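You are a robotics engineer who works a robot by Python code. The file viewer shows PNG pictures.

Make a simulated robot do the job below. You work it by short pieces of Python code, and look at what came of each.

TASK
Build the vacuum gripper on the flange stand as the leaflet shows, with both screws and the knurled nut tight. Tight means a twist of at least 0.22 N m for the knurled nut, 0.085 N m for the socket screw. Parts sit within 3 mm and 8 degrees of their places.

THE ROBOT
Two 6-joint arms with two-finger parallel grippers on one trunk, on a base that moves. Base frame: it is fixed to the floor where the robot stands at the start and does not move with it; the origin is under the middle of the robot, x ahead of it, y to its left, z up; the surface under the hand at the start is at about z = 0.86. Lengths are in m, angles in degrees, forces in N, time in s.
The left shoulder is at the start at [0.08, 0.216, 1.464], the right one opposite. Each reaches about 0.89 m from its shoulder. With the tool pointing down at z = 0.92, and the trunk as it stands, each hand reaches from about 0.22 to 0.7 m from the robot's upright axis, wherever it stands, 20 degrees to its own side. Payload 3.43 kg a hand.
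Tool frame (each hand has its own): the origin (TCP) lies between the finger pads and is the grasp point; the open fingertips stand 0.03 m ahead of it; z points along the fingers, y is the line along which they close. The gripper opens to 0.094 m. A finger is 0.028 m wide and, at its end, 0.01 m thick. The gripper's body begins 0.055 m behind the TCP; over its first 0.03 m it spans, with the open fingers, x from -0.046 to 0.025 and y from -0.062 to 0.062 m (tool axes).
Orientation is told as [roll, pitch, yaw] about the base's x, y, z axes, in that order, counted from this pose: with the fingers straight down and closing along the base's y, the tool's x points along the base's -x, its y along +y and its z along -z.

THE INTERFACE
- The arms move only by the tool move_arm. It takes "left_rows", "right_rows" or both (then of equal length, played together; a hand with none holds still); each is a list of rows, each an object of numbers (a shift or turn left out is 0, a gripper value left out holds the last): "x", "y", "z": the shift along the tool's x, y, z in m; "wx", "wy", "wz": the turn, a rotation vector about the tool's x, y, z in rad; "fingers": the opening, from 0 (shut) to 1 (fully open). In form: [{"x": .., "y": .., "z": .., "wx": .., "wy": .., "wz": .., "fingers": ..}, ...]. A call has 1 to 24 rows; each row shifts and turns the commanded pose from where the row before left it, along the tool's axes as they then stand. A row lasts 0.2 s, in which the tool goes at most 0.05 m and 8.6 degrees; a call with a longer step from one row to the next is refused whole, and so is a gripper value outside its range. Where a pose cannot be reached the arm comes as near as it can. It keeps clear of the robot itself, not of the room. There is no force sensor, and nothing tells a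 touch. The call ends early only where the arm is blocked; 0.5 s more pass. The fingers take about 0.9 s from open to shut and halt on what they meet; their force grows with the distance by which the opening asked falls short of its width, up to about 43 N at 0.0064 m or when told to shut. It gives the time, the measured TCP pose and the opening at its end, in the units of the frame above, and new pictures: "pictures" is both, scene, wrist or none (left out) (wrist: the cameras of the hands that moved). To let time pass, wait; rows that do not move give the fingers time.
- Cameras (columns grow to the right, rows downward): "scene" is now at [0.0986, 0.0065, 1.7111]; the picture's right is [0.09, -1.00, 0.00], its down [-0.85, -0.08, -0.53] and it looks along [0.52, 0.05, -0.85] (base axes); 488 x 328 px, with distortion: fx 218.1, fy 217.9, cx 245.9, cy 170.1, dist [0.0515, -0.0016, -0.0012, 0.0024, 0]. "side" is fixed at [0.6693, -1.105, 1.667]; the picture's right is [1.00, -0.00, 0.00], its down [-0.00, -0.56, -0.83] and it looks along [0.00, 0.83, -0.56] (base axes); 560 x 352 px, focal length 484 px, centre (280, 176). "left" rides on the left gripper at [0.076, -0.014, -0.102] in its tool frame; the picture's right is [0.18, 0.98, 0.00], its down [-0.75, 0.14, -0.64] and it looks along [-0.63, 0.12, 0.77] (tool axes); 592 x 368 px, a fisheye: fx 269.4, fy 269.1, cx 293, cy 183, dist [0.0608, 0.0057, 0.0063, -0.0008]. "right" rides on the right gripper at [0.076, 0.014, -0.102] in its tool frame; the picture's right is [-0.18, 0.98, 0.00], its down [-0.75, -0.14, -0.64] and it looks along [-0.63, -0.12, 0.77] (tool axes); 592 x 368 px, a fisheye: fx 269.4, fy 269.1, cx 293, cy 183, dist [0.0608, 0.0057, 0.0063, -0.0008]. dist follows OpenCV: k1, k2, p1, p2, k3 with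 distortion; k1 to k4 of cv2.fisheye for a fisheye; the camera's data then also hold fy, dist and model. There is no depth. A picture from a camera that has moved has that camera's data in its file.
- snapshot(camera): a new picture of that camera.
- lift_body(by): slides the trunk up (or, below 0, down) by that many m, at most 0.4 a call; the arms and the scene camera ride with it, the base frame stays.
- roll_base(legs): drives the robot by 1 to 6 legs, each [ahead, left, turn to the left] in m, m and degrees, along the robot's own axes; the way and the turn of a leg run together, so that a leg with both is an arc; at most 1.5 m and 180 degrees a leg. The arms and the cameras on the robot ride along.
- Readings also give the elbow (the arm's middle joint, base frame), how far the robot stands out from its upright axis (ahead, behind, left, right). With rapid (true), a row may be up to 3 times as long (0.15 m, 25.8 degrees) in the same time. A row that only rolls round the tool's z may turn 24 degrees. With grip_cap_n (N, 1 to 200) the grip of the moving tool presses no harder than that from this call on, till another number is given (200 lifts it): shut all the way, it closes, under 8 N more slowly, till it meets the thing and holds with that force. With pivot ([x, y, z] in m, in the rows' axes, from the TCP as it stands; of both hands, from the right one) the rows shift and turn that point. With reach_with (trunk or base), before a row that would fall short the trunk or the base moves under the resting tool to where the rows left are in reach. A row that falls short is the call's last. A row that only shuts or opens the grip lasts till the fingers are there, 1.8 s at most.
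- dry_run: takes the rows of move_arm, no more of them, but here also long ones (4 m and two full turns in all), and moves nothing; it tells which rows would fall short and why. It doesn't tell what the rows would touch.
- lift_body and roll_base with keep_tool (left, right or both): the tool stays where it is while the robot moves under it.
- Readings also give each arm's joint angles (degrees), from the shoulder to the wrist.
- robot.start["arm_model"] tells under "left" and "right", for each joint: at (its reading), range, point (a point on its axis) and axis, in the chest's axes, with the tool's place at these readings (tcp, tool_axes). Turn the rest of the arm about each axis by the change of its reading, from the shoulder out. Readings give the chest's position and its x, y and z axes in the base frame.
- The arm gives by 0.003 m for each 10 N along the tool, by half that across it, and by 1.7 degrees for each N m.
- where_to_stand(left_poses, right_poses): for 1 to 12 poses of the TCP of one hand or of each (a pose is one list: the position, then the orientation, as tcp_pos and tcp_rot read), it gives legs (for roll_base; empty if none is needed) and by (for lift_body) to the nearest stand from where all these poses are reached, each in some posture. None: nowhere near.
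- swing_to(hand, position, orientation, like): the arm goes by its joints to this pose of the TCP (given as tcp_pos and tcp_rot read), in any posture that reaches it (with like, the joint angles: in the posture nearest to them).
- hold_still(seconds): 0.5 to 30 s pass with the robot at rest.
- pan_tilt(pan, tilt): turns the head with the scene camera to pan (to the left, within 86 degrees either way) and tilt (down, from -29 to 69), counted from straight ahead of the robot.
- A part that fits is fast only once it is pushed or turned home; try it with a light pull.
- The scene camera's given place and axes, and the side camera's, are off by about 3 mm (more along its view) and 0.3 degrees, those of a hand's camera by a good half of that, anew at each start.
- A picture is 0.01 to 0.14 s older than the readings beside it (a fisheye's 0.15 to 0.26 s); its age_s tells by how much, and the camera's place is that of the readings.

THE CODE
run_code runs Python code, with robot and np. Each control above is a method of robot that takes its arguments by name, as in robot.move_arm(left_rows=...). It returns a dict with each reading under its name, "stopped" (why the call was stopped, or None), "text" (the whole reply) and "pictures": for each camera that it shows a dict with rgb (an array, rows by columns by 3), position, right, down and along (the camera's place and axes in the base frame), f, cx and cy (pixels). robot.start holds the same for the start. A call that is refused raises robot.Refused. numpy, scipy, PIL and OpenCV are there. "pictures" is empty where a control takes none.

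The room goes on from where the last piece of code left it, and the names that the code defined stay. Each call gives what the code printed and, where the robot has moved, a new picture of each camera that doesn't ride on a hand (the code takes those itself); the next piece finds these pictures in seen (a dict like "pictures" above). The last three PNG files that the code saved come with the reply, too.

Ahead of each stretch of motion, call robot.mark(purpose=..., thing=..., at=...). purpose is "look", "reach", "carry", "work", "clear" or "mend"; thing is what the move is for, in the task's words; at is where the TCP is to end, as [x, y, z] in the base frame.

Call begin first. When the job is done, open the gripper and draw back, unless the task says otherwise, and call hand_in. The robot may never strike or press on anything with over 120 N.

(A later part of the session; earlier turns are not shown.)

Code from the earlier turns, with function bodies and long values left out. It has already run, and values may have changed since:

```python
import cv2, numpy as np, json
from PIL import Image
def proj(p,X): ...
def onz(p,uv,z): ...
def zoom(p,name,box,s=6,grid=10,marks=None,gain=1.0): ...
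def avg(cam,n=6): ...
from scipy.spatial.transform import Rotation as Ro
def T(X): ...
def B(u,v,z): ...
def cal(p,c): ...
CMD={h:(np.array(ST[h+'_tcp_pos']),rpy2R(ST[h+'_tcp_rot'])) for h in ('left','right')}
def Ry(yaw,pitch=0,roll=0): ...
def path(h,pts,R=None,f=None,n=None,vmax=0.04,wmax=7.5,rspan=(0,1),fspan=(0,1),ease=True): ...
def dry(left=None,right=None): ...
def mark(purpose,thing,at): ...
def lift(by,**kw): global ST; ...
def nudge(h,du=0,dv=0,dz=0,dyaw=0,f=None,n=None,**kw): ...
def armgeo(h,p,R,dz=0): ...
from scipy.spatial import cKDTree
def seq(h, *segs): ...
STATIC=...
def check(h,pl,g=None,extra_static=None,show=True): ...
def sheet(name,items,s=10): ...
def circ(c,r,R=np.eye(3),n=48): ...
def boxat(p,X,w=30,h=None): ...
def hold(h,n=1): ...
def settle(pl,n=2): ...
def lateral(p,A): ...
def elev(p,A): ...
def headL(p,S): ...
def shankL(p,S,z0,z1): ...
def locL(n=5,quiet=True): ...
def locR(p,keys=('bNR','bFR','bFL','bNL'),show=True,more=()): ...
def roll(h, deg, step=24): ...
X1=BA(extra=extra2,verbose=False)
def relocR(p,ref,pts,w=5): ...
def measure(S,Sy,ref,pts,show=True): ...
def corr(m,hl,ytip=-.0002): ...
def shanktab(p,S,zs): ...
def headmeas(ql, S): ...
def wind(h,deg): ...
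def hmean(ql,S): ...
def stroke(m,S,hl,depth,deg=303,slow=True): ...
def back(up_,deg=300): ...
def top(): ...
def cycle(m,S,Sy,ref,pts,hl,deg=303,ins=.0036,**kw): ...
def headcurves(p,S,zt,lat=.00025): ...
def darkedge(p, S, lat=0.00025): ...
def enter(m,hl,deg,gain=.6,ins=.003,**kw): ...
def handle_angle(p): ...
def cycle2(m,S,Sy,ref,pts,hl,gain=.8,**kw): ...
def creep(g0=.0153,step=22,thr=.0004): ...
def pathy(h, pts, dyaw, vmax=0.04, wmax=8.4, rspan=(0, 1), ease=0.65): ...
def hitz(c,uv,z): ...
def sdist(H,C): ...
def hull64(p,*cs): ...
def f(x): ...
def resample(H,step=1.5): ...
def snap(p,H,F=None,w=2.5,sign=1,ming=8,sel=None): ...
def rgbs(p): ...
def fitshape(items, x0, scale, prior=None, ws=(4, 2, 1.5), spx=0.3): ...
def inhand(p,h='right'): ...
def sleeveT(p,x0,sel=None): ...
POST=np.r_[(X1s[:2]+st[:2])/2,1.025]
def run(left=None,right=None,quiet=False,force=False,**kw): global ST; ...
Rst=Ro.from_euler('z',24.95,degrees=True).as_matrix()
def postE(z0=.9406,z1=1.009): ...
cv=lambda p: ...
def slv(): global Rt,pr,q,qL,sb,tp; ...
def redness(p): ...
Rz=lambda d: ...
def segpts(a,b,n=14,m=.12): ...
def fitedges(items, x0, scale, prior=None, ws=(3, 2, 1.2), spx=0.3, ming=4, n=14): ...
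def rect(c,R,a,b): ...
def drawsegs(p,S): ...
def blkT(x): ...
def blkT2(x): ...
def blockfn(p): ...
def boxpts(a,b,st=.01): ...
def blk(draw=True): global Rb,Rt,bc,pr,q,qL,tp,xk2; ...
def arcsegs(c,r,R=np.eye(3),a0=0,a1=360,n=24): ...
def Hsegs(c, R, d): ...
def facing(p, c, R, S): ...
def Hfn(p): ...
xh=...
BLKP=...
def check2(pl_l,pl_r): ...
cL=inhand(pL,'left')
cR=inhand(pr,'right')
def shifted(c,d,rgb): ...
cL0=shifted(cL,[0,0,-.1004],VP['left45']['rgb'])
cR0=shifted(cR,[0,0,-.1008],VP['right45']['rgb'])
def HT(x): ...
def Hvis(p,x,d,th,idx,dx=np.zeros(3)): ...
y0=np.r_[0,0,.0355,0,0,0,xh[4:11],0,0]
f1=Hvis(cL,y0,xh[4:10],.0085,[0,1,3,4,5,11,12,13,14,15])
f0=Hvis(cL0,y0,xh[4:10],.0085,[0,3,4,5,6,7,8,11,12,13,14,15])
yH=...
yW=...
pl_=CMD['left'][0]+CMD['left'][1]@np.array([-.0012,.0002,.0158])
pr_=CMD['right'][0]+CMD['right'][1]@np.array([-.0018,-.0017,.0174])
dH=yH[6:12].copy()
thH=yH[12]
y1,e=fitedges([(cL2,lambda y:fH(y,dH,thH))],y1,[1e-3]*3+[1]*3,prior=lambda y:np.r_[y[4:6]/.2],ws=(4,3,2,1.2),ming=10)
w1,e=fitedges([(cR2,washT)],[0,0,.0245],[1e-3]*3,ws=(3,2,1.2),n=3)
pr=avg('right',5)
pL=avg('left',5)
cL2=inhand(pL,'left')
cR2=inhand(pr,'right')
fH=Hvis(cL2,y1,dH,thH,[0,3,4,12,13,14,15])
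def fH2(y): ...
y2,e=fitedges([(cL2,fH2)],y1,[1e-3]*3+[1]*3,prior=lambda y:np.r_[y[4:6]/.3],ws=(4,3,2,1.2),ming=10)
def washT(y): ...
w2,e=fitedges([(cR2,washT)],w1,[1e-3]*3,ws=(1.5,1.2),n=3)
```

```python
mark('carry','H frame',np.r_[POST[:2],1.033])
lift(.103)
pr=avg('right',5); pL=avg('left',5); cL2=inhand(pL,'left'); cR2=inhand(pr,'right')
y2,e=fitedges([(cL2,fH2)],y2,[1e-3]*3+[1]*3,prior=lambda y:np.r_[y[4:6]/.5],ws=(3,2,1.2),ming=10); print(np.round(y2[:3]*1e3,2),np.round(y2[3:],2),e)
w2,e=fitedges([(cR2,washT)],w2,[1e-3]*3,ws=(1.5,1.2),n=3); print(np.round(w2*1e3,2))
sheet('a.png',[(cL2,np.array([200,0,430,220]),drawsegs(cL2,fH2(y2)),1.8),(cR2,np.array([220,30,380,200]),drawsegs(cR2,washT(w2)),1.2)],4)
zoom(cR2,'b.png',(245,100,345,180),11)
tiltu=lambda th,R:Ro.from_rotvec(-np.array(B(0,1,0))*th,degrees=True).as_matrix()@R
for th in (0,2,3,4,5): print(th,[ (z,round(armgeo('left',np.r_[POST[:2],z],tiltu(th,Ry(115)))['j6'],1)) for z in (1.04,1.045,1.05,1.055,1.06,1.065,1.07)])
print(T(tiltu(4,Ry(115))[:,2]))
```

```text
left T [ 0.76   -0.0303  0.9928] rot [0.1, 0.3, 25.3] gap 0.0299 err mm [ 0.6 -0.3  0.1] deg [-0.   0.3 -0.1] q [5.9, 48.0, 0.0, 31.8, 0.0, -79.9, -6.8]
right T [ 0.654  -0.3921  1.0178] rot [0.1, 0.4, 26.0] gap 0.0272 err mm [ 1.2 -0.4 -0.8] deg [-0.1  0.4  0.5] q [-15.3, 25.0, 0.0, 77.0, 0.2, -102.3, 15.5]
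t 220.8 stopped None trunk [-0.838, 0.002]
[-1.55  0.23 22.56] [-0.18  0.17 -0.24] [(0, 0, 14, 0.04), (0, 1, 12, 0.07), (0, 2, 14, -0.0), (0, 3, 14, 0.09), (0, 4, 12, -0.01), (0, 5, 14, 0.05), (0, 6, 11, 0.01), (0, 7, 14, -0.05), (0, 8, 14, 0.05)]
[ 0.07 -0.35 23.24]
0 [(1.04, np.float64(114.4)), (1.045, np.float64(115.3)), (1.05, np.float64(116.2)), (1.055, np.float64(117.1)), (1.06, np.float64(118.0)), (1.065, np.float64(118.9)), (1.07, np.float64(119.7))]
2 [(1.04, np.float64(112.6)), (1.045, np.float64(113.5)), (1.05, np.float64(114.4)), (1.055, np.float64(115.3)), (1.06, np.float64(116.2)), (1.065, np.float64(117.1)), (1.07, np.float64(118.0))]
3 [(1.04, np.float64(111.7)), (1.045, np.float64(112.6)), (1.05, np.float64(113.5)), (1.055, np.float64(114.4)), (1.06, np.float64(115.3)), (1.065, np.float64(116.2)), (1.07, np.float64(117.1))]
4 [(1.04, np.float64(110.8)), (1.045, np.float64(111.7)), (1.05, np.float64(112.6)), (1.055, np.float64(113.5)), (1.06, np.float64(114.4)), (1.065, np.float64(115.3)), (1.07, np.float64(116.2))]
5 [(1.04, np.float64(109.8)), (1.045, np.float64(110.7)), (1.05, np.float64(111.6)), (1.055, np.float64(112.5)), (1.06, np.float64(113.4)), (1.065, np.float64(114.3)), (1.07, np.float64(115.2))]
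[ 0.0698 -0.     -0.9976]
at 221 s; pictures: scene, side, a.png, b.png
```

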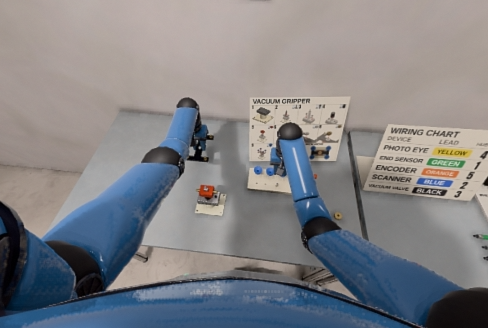

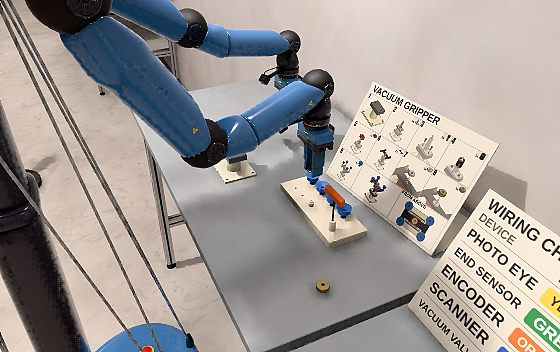

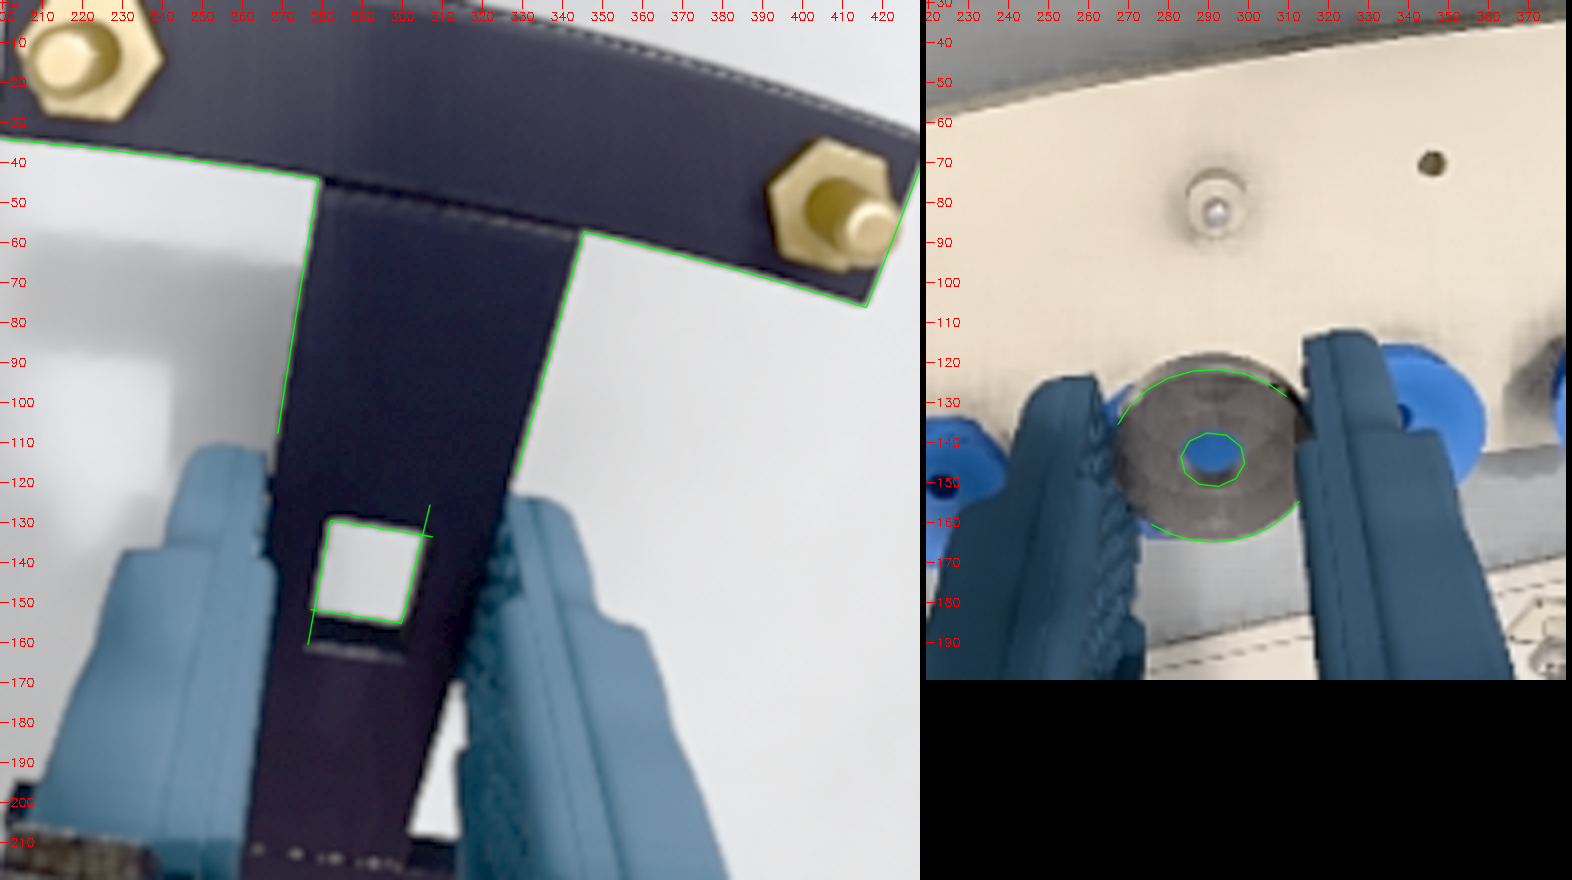

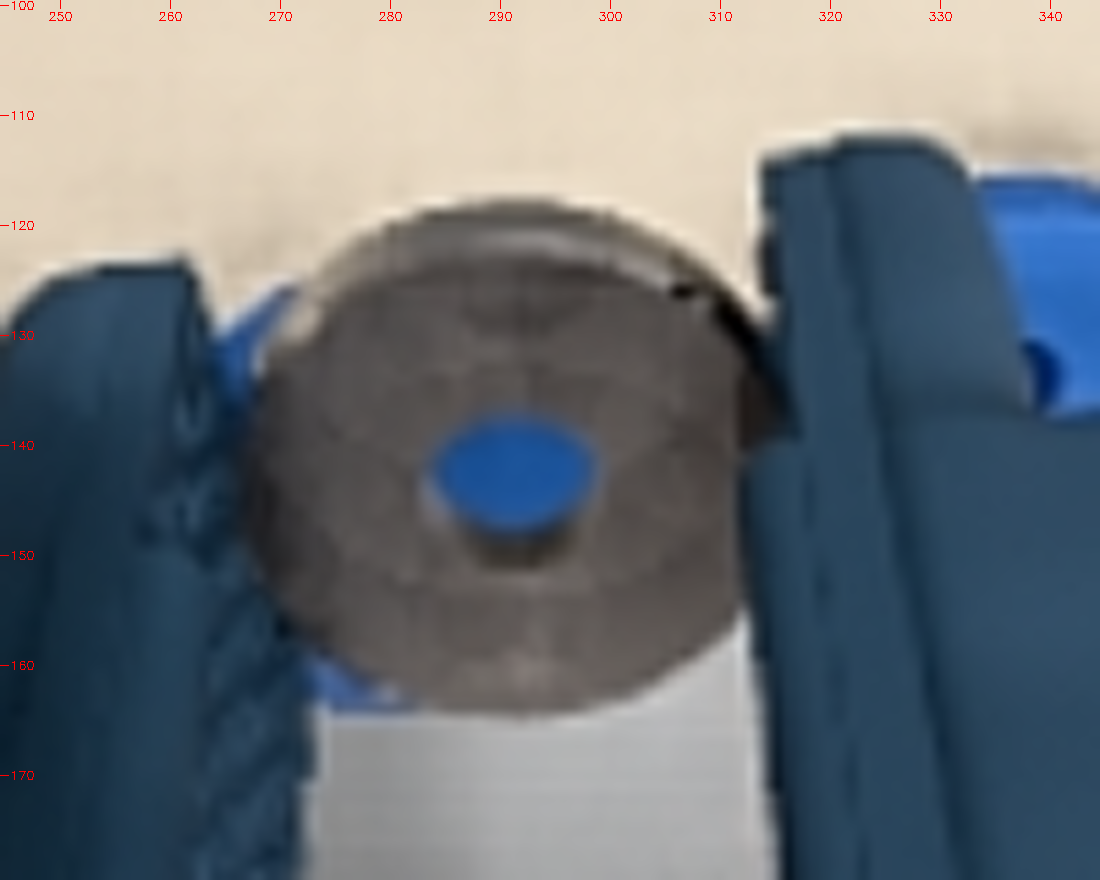

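```python
FRP=np.vstack([boxpts((-.0523,-.015,0),(.0523,.015,.0088),.004),boxpts((.0523,-.0511,-.014),(.0734,.0511,.0088),.004),boxpts((-.0734,-.0511,-.014),(-.0523,.0511,.0088),.004)])+y2[:3]
hb=y2[:3]+[0,0,thH]
def Lpose(z,th,du=0,dv=0,yaw=114.95):
    R=tiltu(th,Ry(yaw)); return np.r_[POST[:2],z]+B(du,dv,0)-R@hb,R
ph,Rh=Lpose(1.0335,5.5)
plL=settle(path('left',[B(.735,-.045,1.035),B(.66,-.088,1.072),B(.585,-.108,1.074),ph],R=Rh,rspan=(0,.85),wmax=8),2)
o=check('left',plL,g=.03,extra_static=[BLKP])
ks=cKDTree(np.vstack(STATIC+[BLKP])); print(np.round([ks.query(p+FRP@R.T)[0].min() for p,R,_ in plL],3)); dry(left=plL)
```

```text
[[  0.757  -0.032   0.999  28.057   0.238   0.136  83.682   0.666]
 [  0.753  -0.034   1.009  31.841   0.234   0.138  87.113   0.657]
 [  0.747  -0.038   1.02   36.611   0.229   0.141  90.758   0.646]
 [  0.739  -0.042   1.03   42.228   0.224   0.142  94.295   0.633]
 [  0.729  -0.048   1.04   48.551   0.214   0.14   97.521   0.619]
 [  0.717  -0.056   1.05   55.439   0.2     0.14  100.828   0.601]
 [  0.702  -0.066   1.059  62.751   0.185   0.121 104.027   0.582]
 [  0.685  -0.076   1.066  70.345   0.171   0.102 106.831   0.561]
 [  0.668  -0.085   1.071  78.081   0.159   0.085 108.968   0.541]
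 [  0.65   -0.092   1.073  85.816   0.15    0.069 110.358   0.523]
 [  0.631  -0.098   1.073  93.409   0.144   0.055 111.557   0.504]
 [  0.612  -0.103   1.074 100.717   0.139   0.038 112.57    0.486]
 [  0.595  -0.106   1.074 107.601   0.137   0.024 113.357   0.469]
 [  0.579  -0.109   1.074 113.92    0.138   0.015 113.882   0.454]
 [  0.564  -0.11    1.072 114.953   0.138   0.013 114.151   0.443]
 [  0.552  -0.111   1.069 114.953   0.14    0.011 114.152   0.434]
 [  0.543  -0.111   1.067 114.953   0.143   0.01  114.029   0.427]
 [  0.536  -0.111   1.065 114.953   0.145   0.012 113.901   0.423]
 [  0.536  -0.111   1.065 114.953   0.145   0.012 113.901   0.423]
 [  0.536  -0.111   1.065 114.953   0.145   0.012 113.901   0.423]]
[0.122 0.122 0.12  0.113 0.1   0.081 0.062 0.05  0.042 0.031 0.026 0.025 0.033 0.026 0.015 0.01  0.008 0.007 0.007 0.007]
every row is in reach
at 221 s; pictures: scene, side
```

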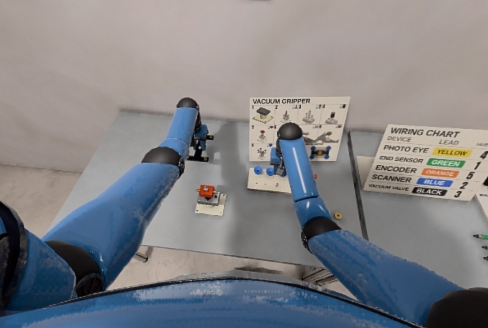

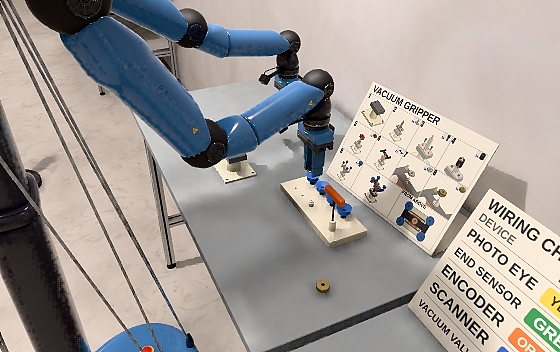

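```python
run(left=plL)
pL=avg('left',5); cL2=inhand(pL,'left'); pr=avg('right',5); ps=avg('side',6); pc=avg('scene',6)
y2,e=fitedges([(cL2,fH2)],y2,[1e-3]*3+[1]*3,prior=lambda y:np.r_[y[4:6]/.5],ws=(2,1.2),ming=10); print(np.round(y2[:3]*1e3,2),np.round(y2[3:],2))
Image.fromarray(cv2.resize(pL['rgb'],None,fx=2.5,fy=2.5,interpolation=cv2.INTER_CUBIC)).save('a.png')
Image.fromarray(cv2.resize(pr['rgb'],None,fx=2,fy=2,interpolation=cv2.INTER_CUBIC)).save('b.png')
s_=cal(ps,'side'); c_=cal(pc,'scene')
sheet('c.png',[(s_,boxat(s_,POST,40),[],1.2),(c_,boxat(c_,POST,40),[],1.2)],8)
```

```text
left T [ 0.5359 -0.1111  1.0648] rot [-5.3, -0.1, 114.7] gap 0.0299 err mm [0.1 0.1 0. ] deg [-0.   0.2 -0.3] q [-2.8, 3.4, 0.0, 116.0, -0.2, -114.0, 91.3]
t 224.8 stopped None trunk [-0.838, 0.002]
[-1.59  0.19 22.47] [-0.24  0.23 -0.27]
at 225 s; pictures: scene, side, a.png, b.png, c.png
```

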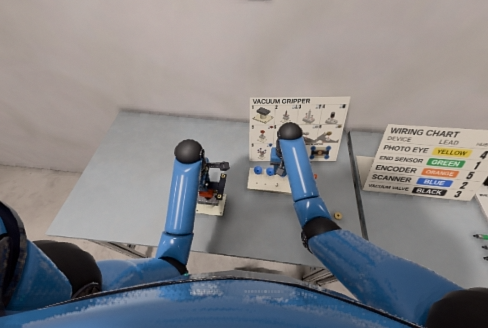

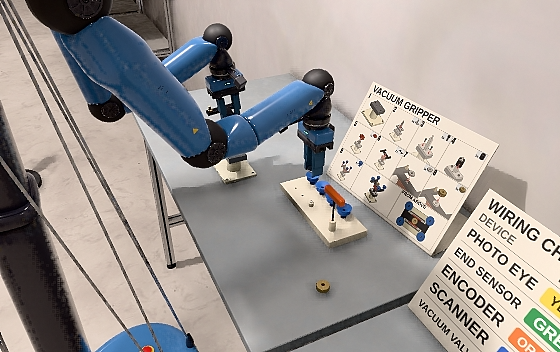

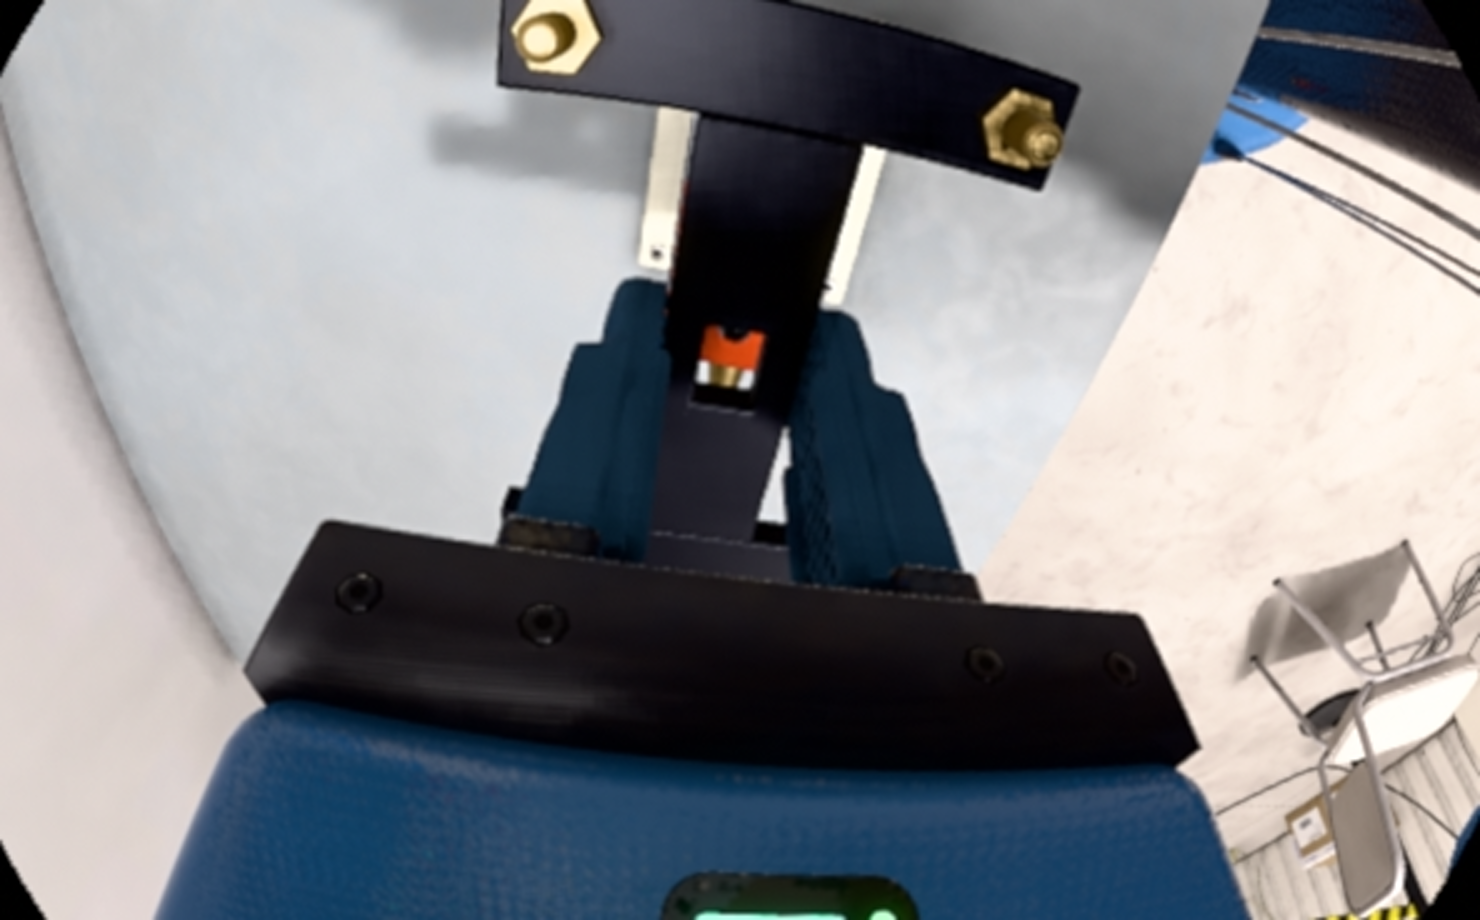

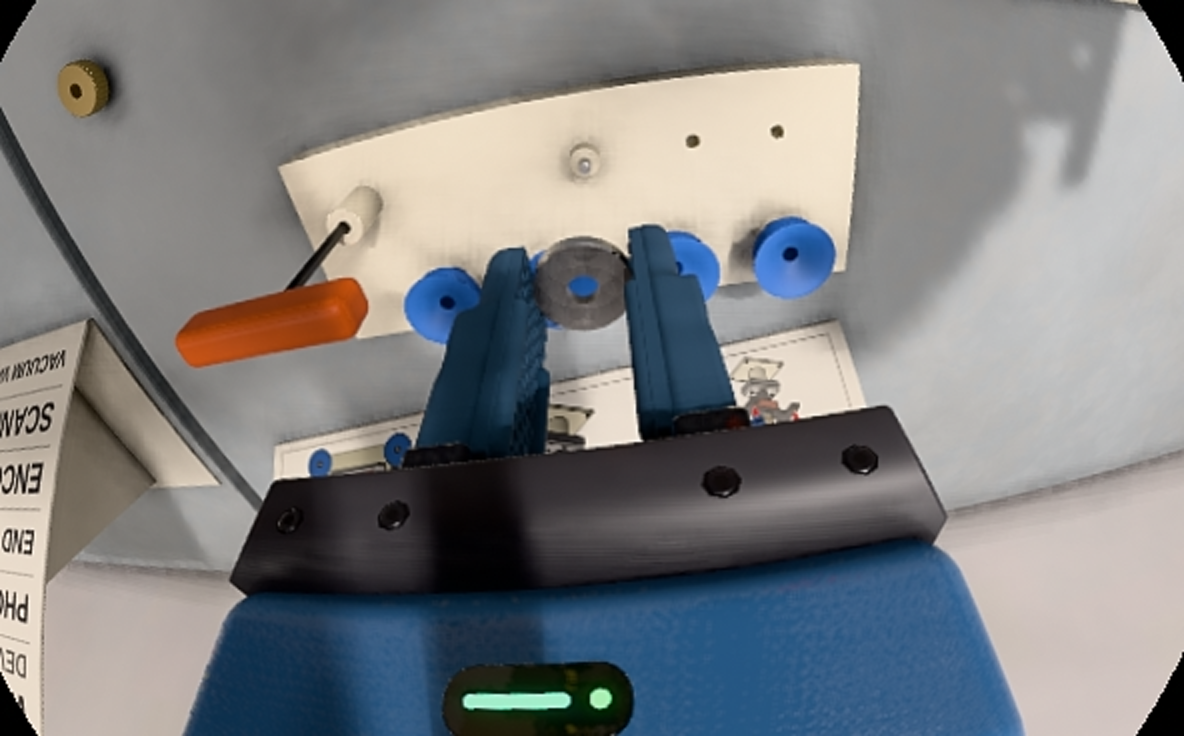

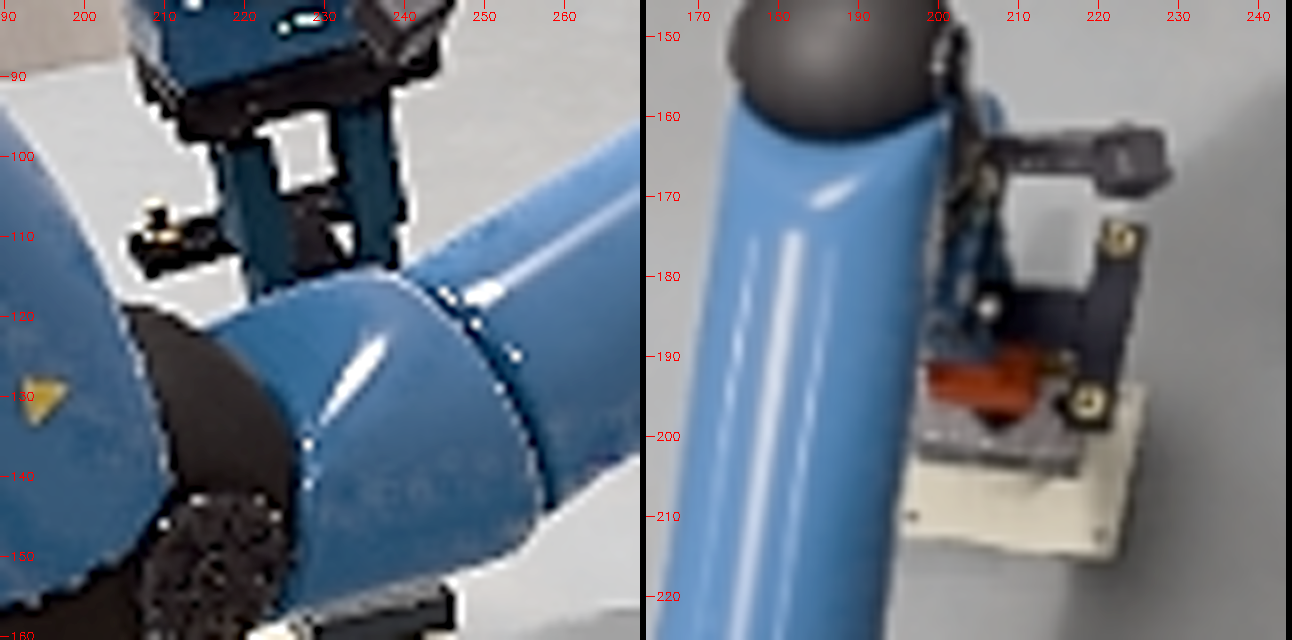

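```python
qq=cal(pL,'left')
def ovl(qq,name='a.png'):
    cv=[proj(qq,circ(np.r_[POST[:2],1.025],.004))]+drawsegs(qq,rect(np.r_[POST[:2],1.0006],Rst,.040,.052))+drawsegs(qq,rect(np.r_[POST[:2],1.0088],Rst,.0125,.019))+[proj(qq,np.array([X1[k]])) for k in X1 if k[0] in 'bc' and len(k)==3]
    sheet(name,[(qq,np.array([245,40,365,180]),cv,1.8),(qq,np.array([270,115,320,175]),[],2.2)],7)
    zoom(qq,'b.png',(270,115,320,175),16,gain=2.2)
ovl(qq)
```

```text
at 225 s; pictures: a.png, b.png
```

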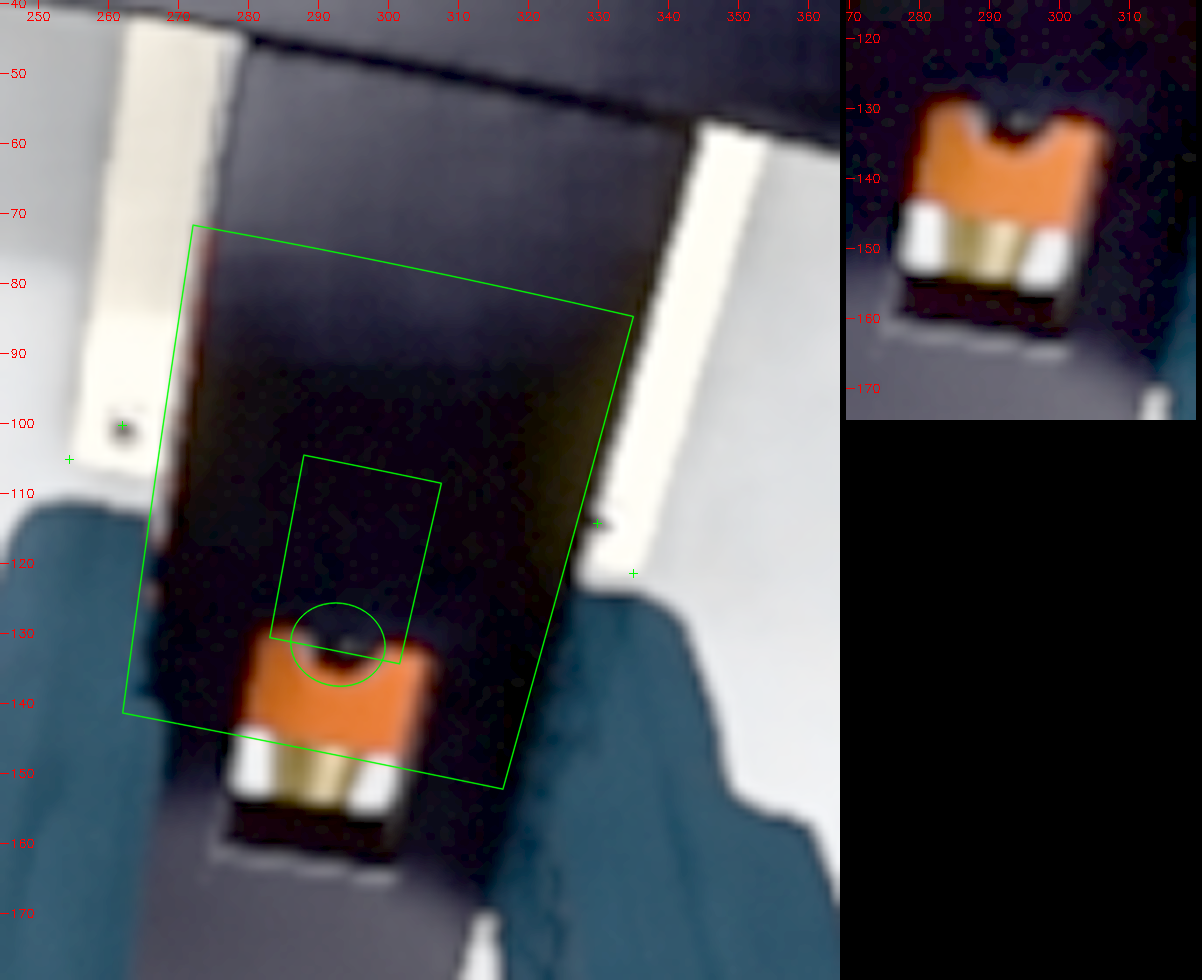

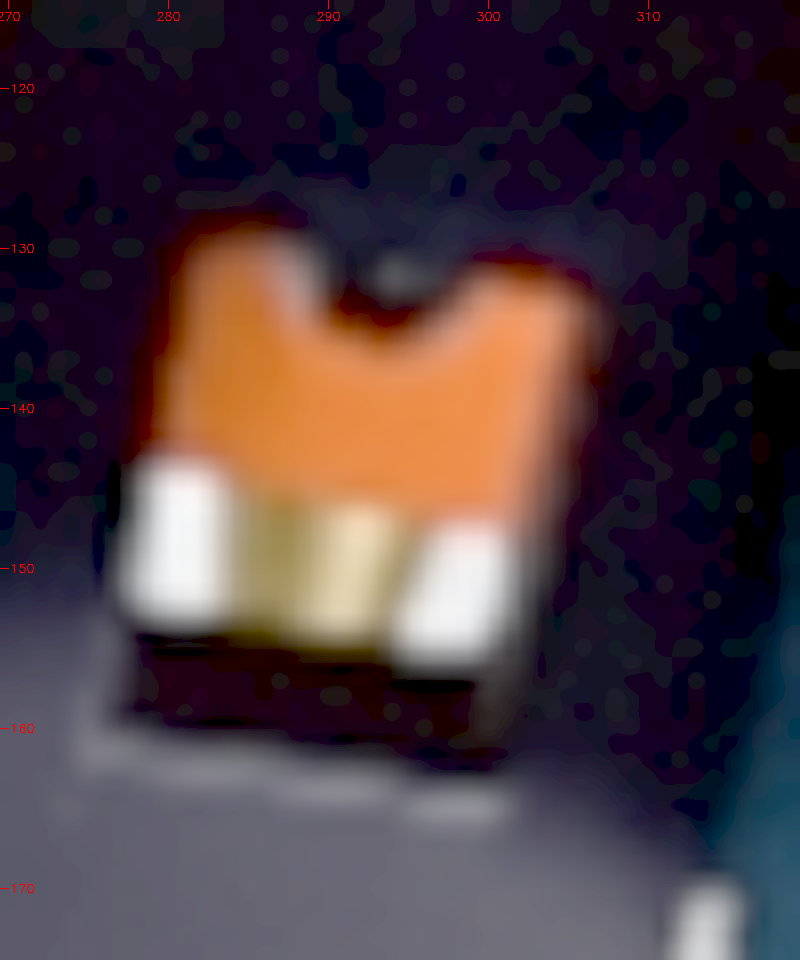

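```python
p1,R1=Lpose(1.0125,1.0,du=-.0005,dv=-.0007)
plL=settle(path('left',[p1],R=R1,n=5),2); print(np.round(check('left',plL,g=.03,show=False)[:,6],1))
run(left=plL,force=True)
pL=avg('left',5); qq=cal(pL,'left'); cL2=inhand(pL,'left'); ovl(qq)
```

```text
rows 7 min other hand 0.136 static 0.009; j6 max 114 D max 0.449
[114.  114.1 114.1 114.2 114.2 114.2 114.2]
left T [ 0.5375 -0.1137  1.0441] rot [-0.8, -0.1, 114.7] gap 0.0299 err mm [-0.2 -1.8  0.2] deg [-0.   0.2 -0.2] q [-2.9, 4.9, 0.0, 110.4, -0.1, -114.4, 91.4]
t 226.3 stopped None trunk [-0.838, 0.002]
at 226 s; pictures: scene, side, a.png, b.png
```

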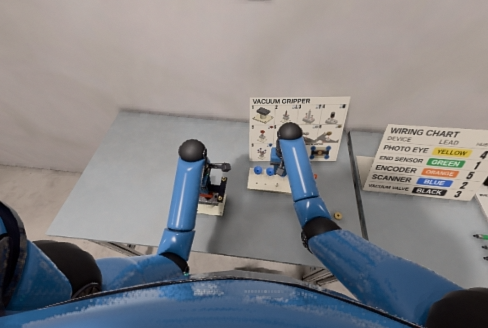

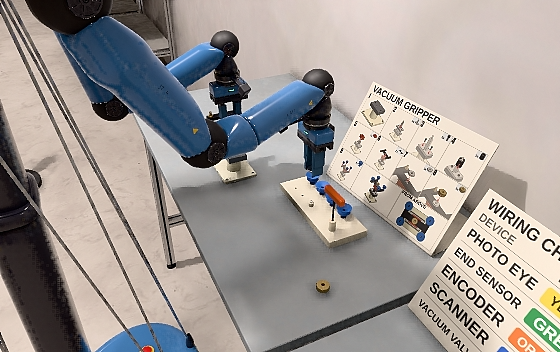

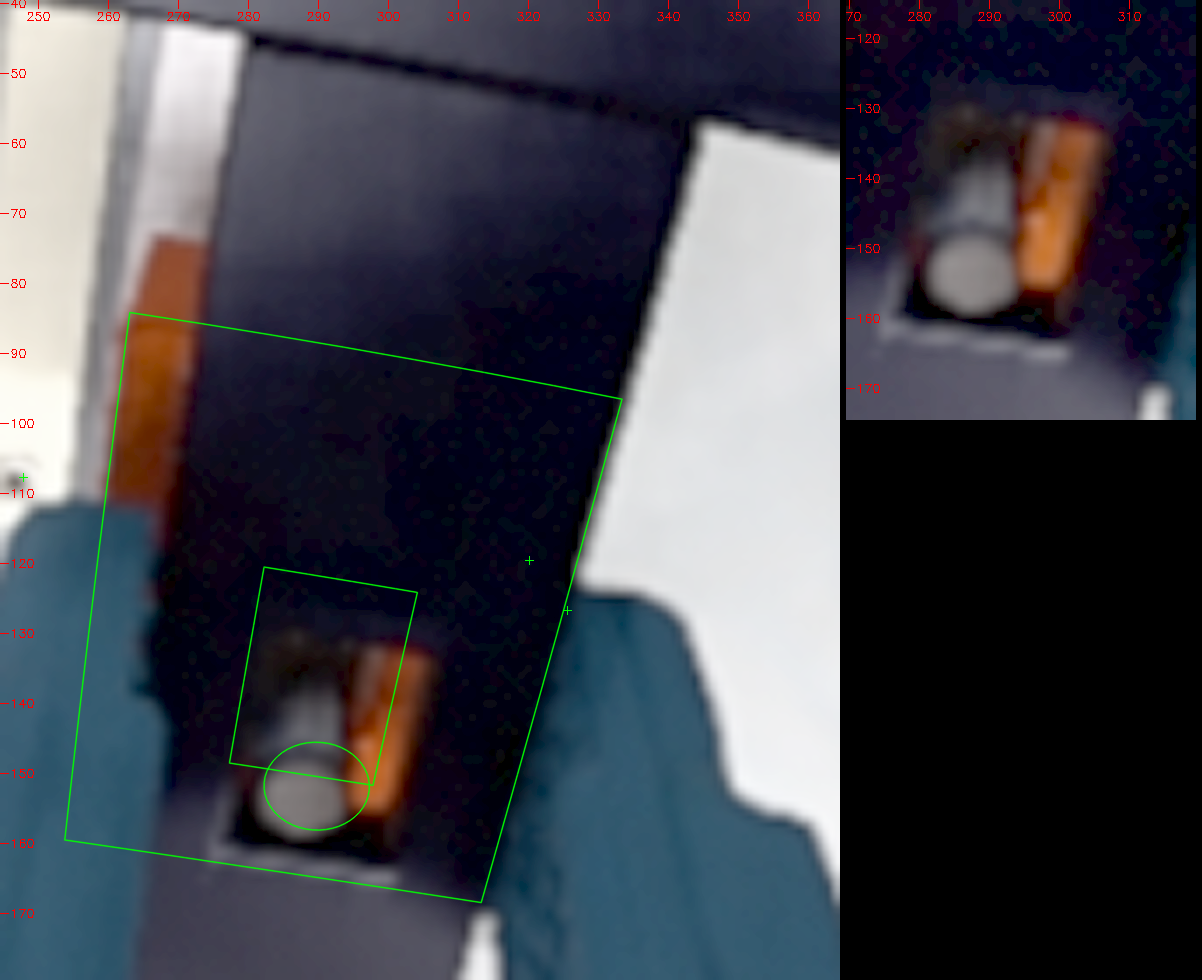

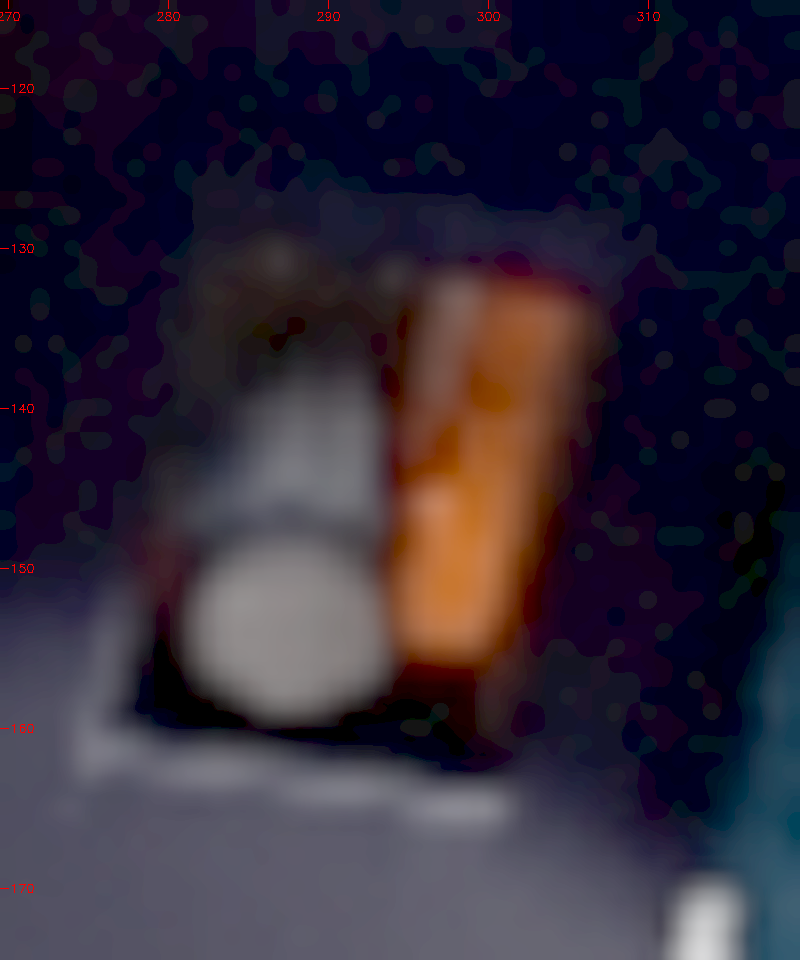

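```python
xs_,e=fitedges([(cL2,lambda x:arcsegs(np.r_[x[:2],.0191],x[2],a0=60,a1=300,n=12))],np.r_[onz(cL2,np.array([287.5,153.7]),.0191)[0][:2],.0034],[1e-3]*3,ws=(2,1.2),n=3)
print(np.round(xs_*1e3,2),proj(cL2,np.r_[xs_[:2],.0191][None]))
uv=proj(cL2,np.r_[xs_[:2],.0191][None])[0]
Rc=CMD['left'][1]; upT=Rc.T@[0,0,1]
for zt in (.017,.0191,.021):
    S_=onz(cL2,uv,zt)[0]; S2=S_-upT*(hb[2]-zt)/abs(upT[2]); print(zt,'stud axis minus hole at the bottom, u v mm',np.round(T(Rc@(S2-hb))*1e3,2))
for zt in (.042,.0435,.045):
    C_=onz(cL2,np.array([263.2,84.3]),zt)[0]; print(zt,np.round(T(Rc@(C_-hb))*1e3,2))
sheet('a.png',[(cL2,np.array([245,60,320,175]),drawsegs(cL2,arcsegs(np.r_[xs_[:2],.0191],xs_[2])),1.6)],9)
```

```text
[-3.47 -1.36  3.27] [[287.9508 153.6966]]
0.017 stud axis minus hole at the bottom, u v mm [1.57 0.52 0.03]
0.0191 stud axis minus hole at the bottom, u v mm [1.4  1.91 0.02]
0.021 stud axis minus hole at the bottom, u v mm [1.24 3.16 0.02]
0.042 [ 20.22 -25.61 -10.25]
0.0435 [ 20.31 -25.07 -11.75]
0.045 [ 20.41 -24.53 -13.25]
at 226 s; pictures: a.png
```

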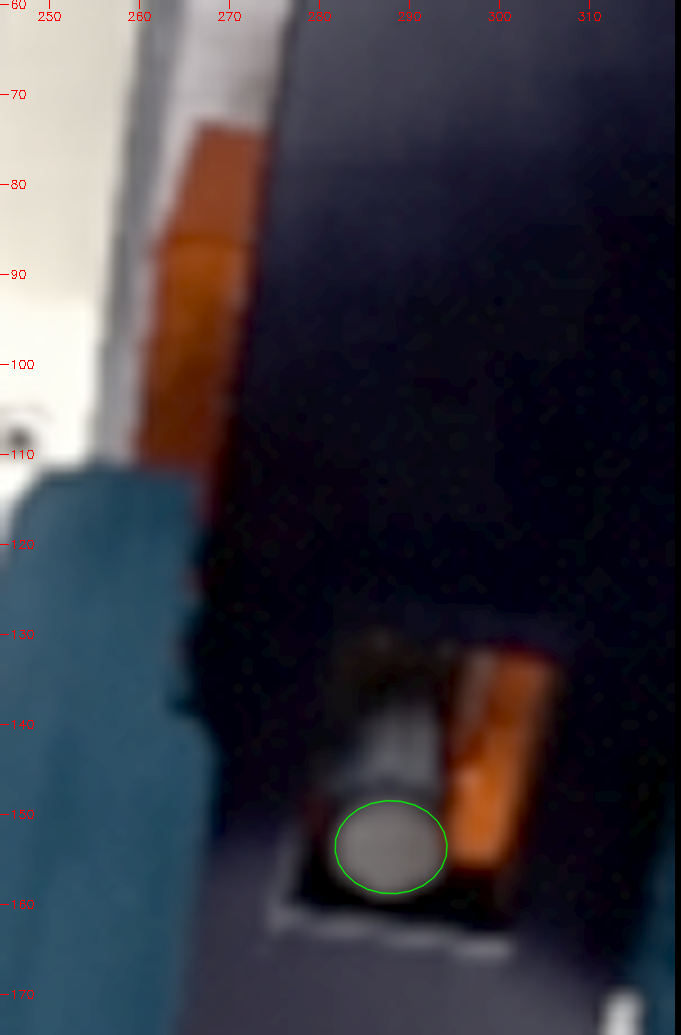

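```python
p1,R1=Lpose(1.0112,.6,du=.0007,dv=.0009); p2,R2=Lpose(1.0050,0,du=.0007,dv=.0009)
plL=seq('left',lambda:path('left',[p1],R=R1,n=1),hold('left',1),lambda:path('left',[p2],R=R2,n=3),hold('left',2)); print(np.round(check('left',plL,g=.03,show=False)[:,6],1))
run(left=plL,force=True)
def frm():
    global pL,cL2,y2,xs_
    pL=avg('left',5); cL2=inhand(pL,'left')
    y2,e=fitedges([(cL2,lambda y:fH(y,dH,thH)[:3]+fH2(y)[-2:])],y2,[1e-3]*3+[1]*3,prior=lambda y:np.r_[y[4:6]/.5],ws=(2,1.2),ming=10); print('frame in hand',np.round(y2[:3]*1e3,2),np.round(y2[3:],2))
    zt=CMD['left'][0][2]-1.025; uv=proj(cL2,np.r_[hb[:2],zt][None])[0]
    sheet('a.png',[(cL2,np.array([235,60,345,185]),[uv[None]]+drawsegs(cL2,fH2(y2)),1.6)],8)
frm()
```

```text
rows 7 min other hand 0.134 static 0.008; j6 max 114 D max 0.457
[114.3 114.3 114.2 113.9 113.7 113.7 113.7]
left T [ 0.539  -0.1102  1.0351] rot [0.2, -0.1, 114.6] gap 0.0299 err mm [-0.5  0.1 -1.3] deg [ 0.   0.2 -0.3] q [-2.5, 5.3, 0.0, 108.3, 0.0, -113.8, 91.1]
t 227.8 stopped None trunk [-0.838, 0.002]
frame in hand [-1.63  0.27 22.52] [-0.26  0.09 -0.39]
at 228 s; pictures: scene, side, a.png
```

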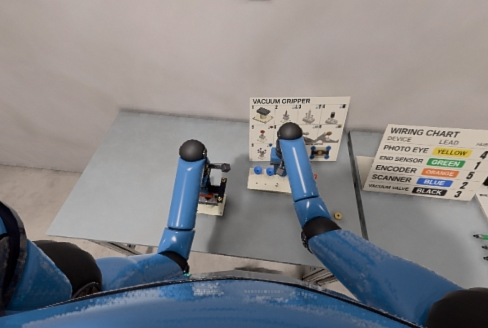

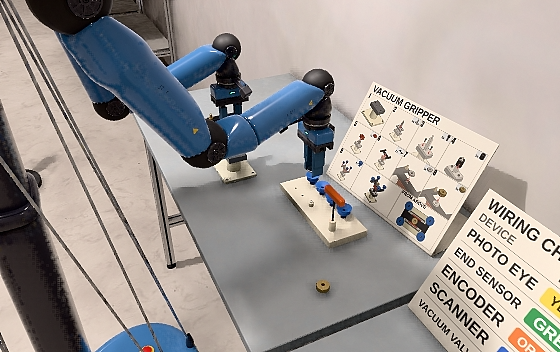

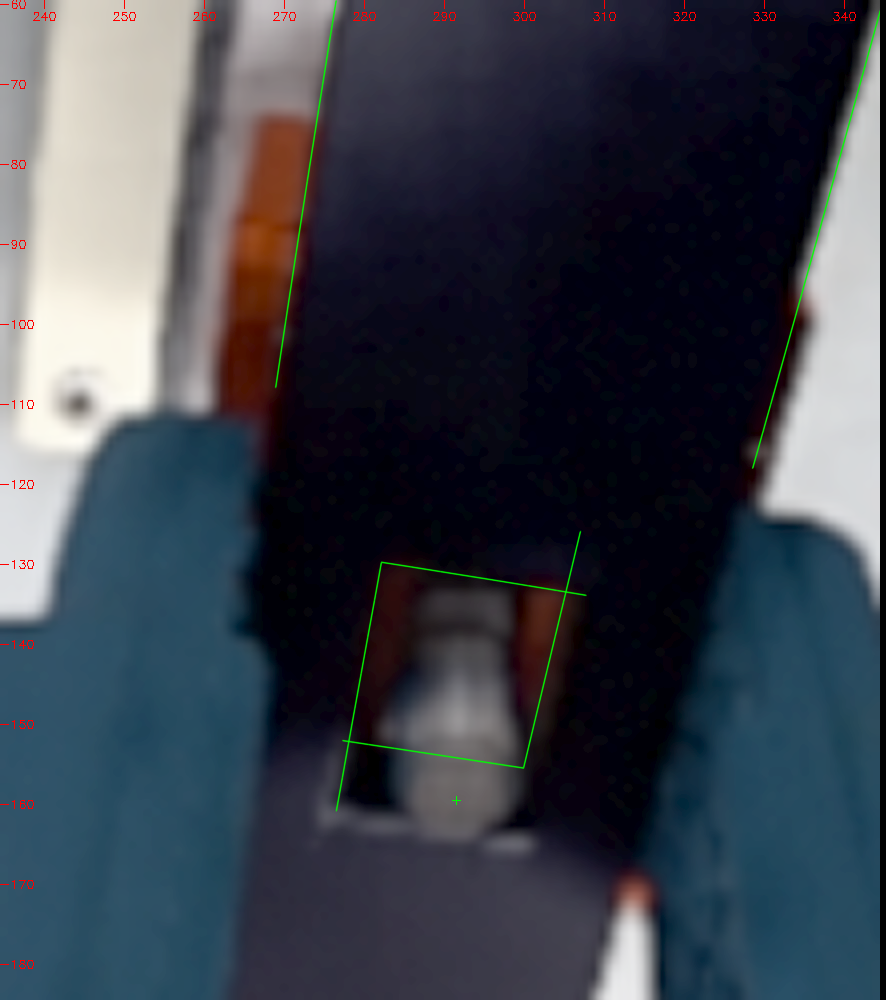

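```python
run(left=settle(nudge('left',dz=-.0056,n=2),2)); frm()
```

```text
left T [ 0.5398 -0.1088  1.0319] rot [0.2, -0.2, 114.6] gap 0.0299 err mm [0.3 1.5 1.1] deg [ 0.1  0.3 -0.3] q [-2.6, 5.2, 0.0, 107.7, -0.1, -113.1, 91.1]
t 228.7 stopped None trunk [-0.838, 0.002]
frame in hand [-1.61  0.27 22.33] [-0.24 -0.04 -0.27]
at 229 s; pictures: scene, side, a.png
```

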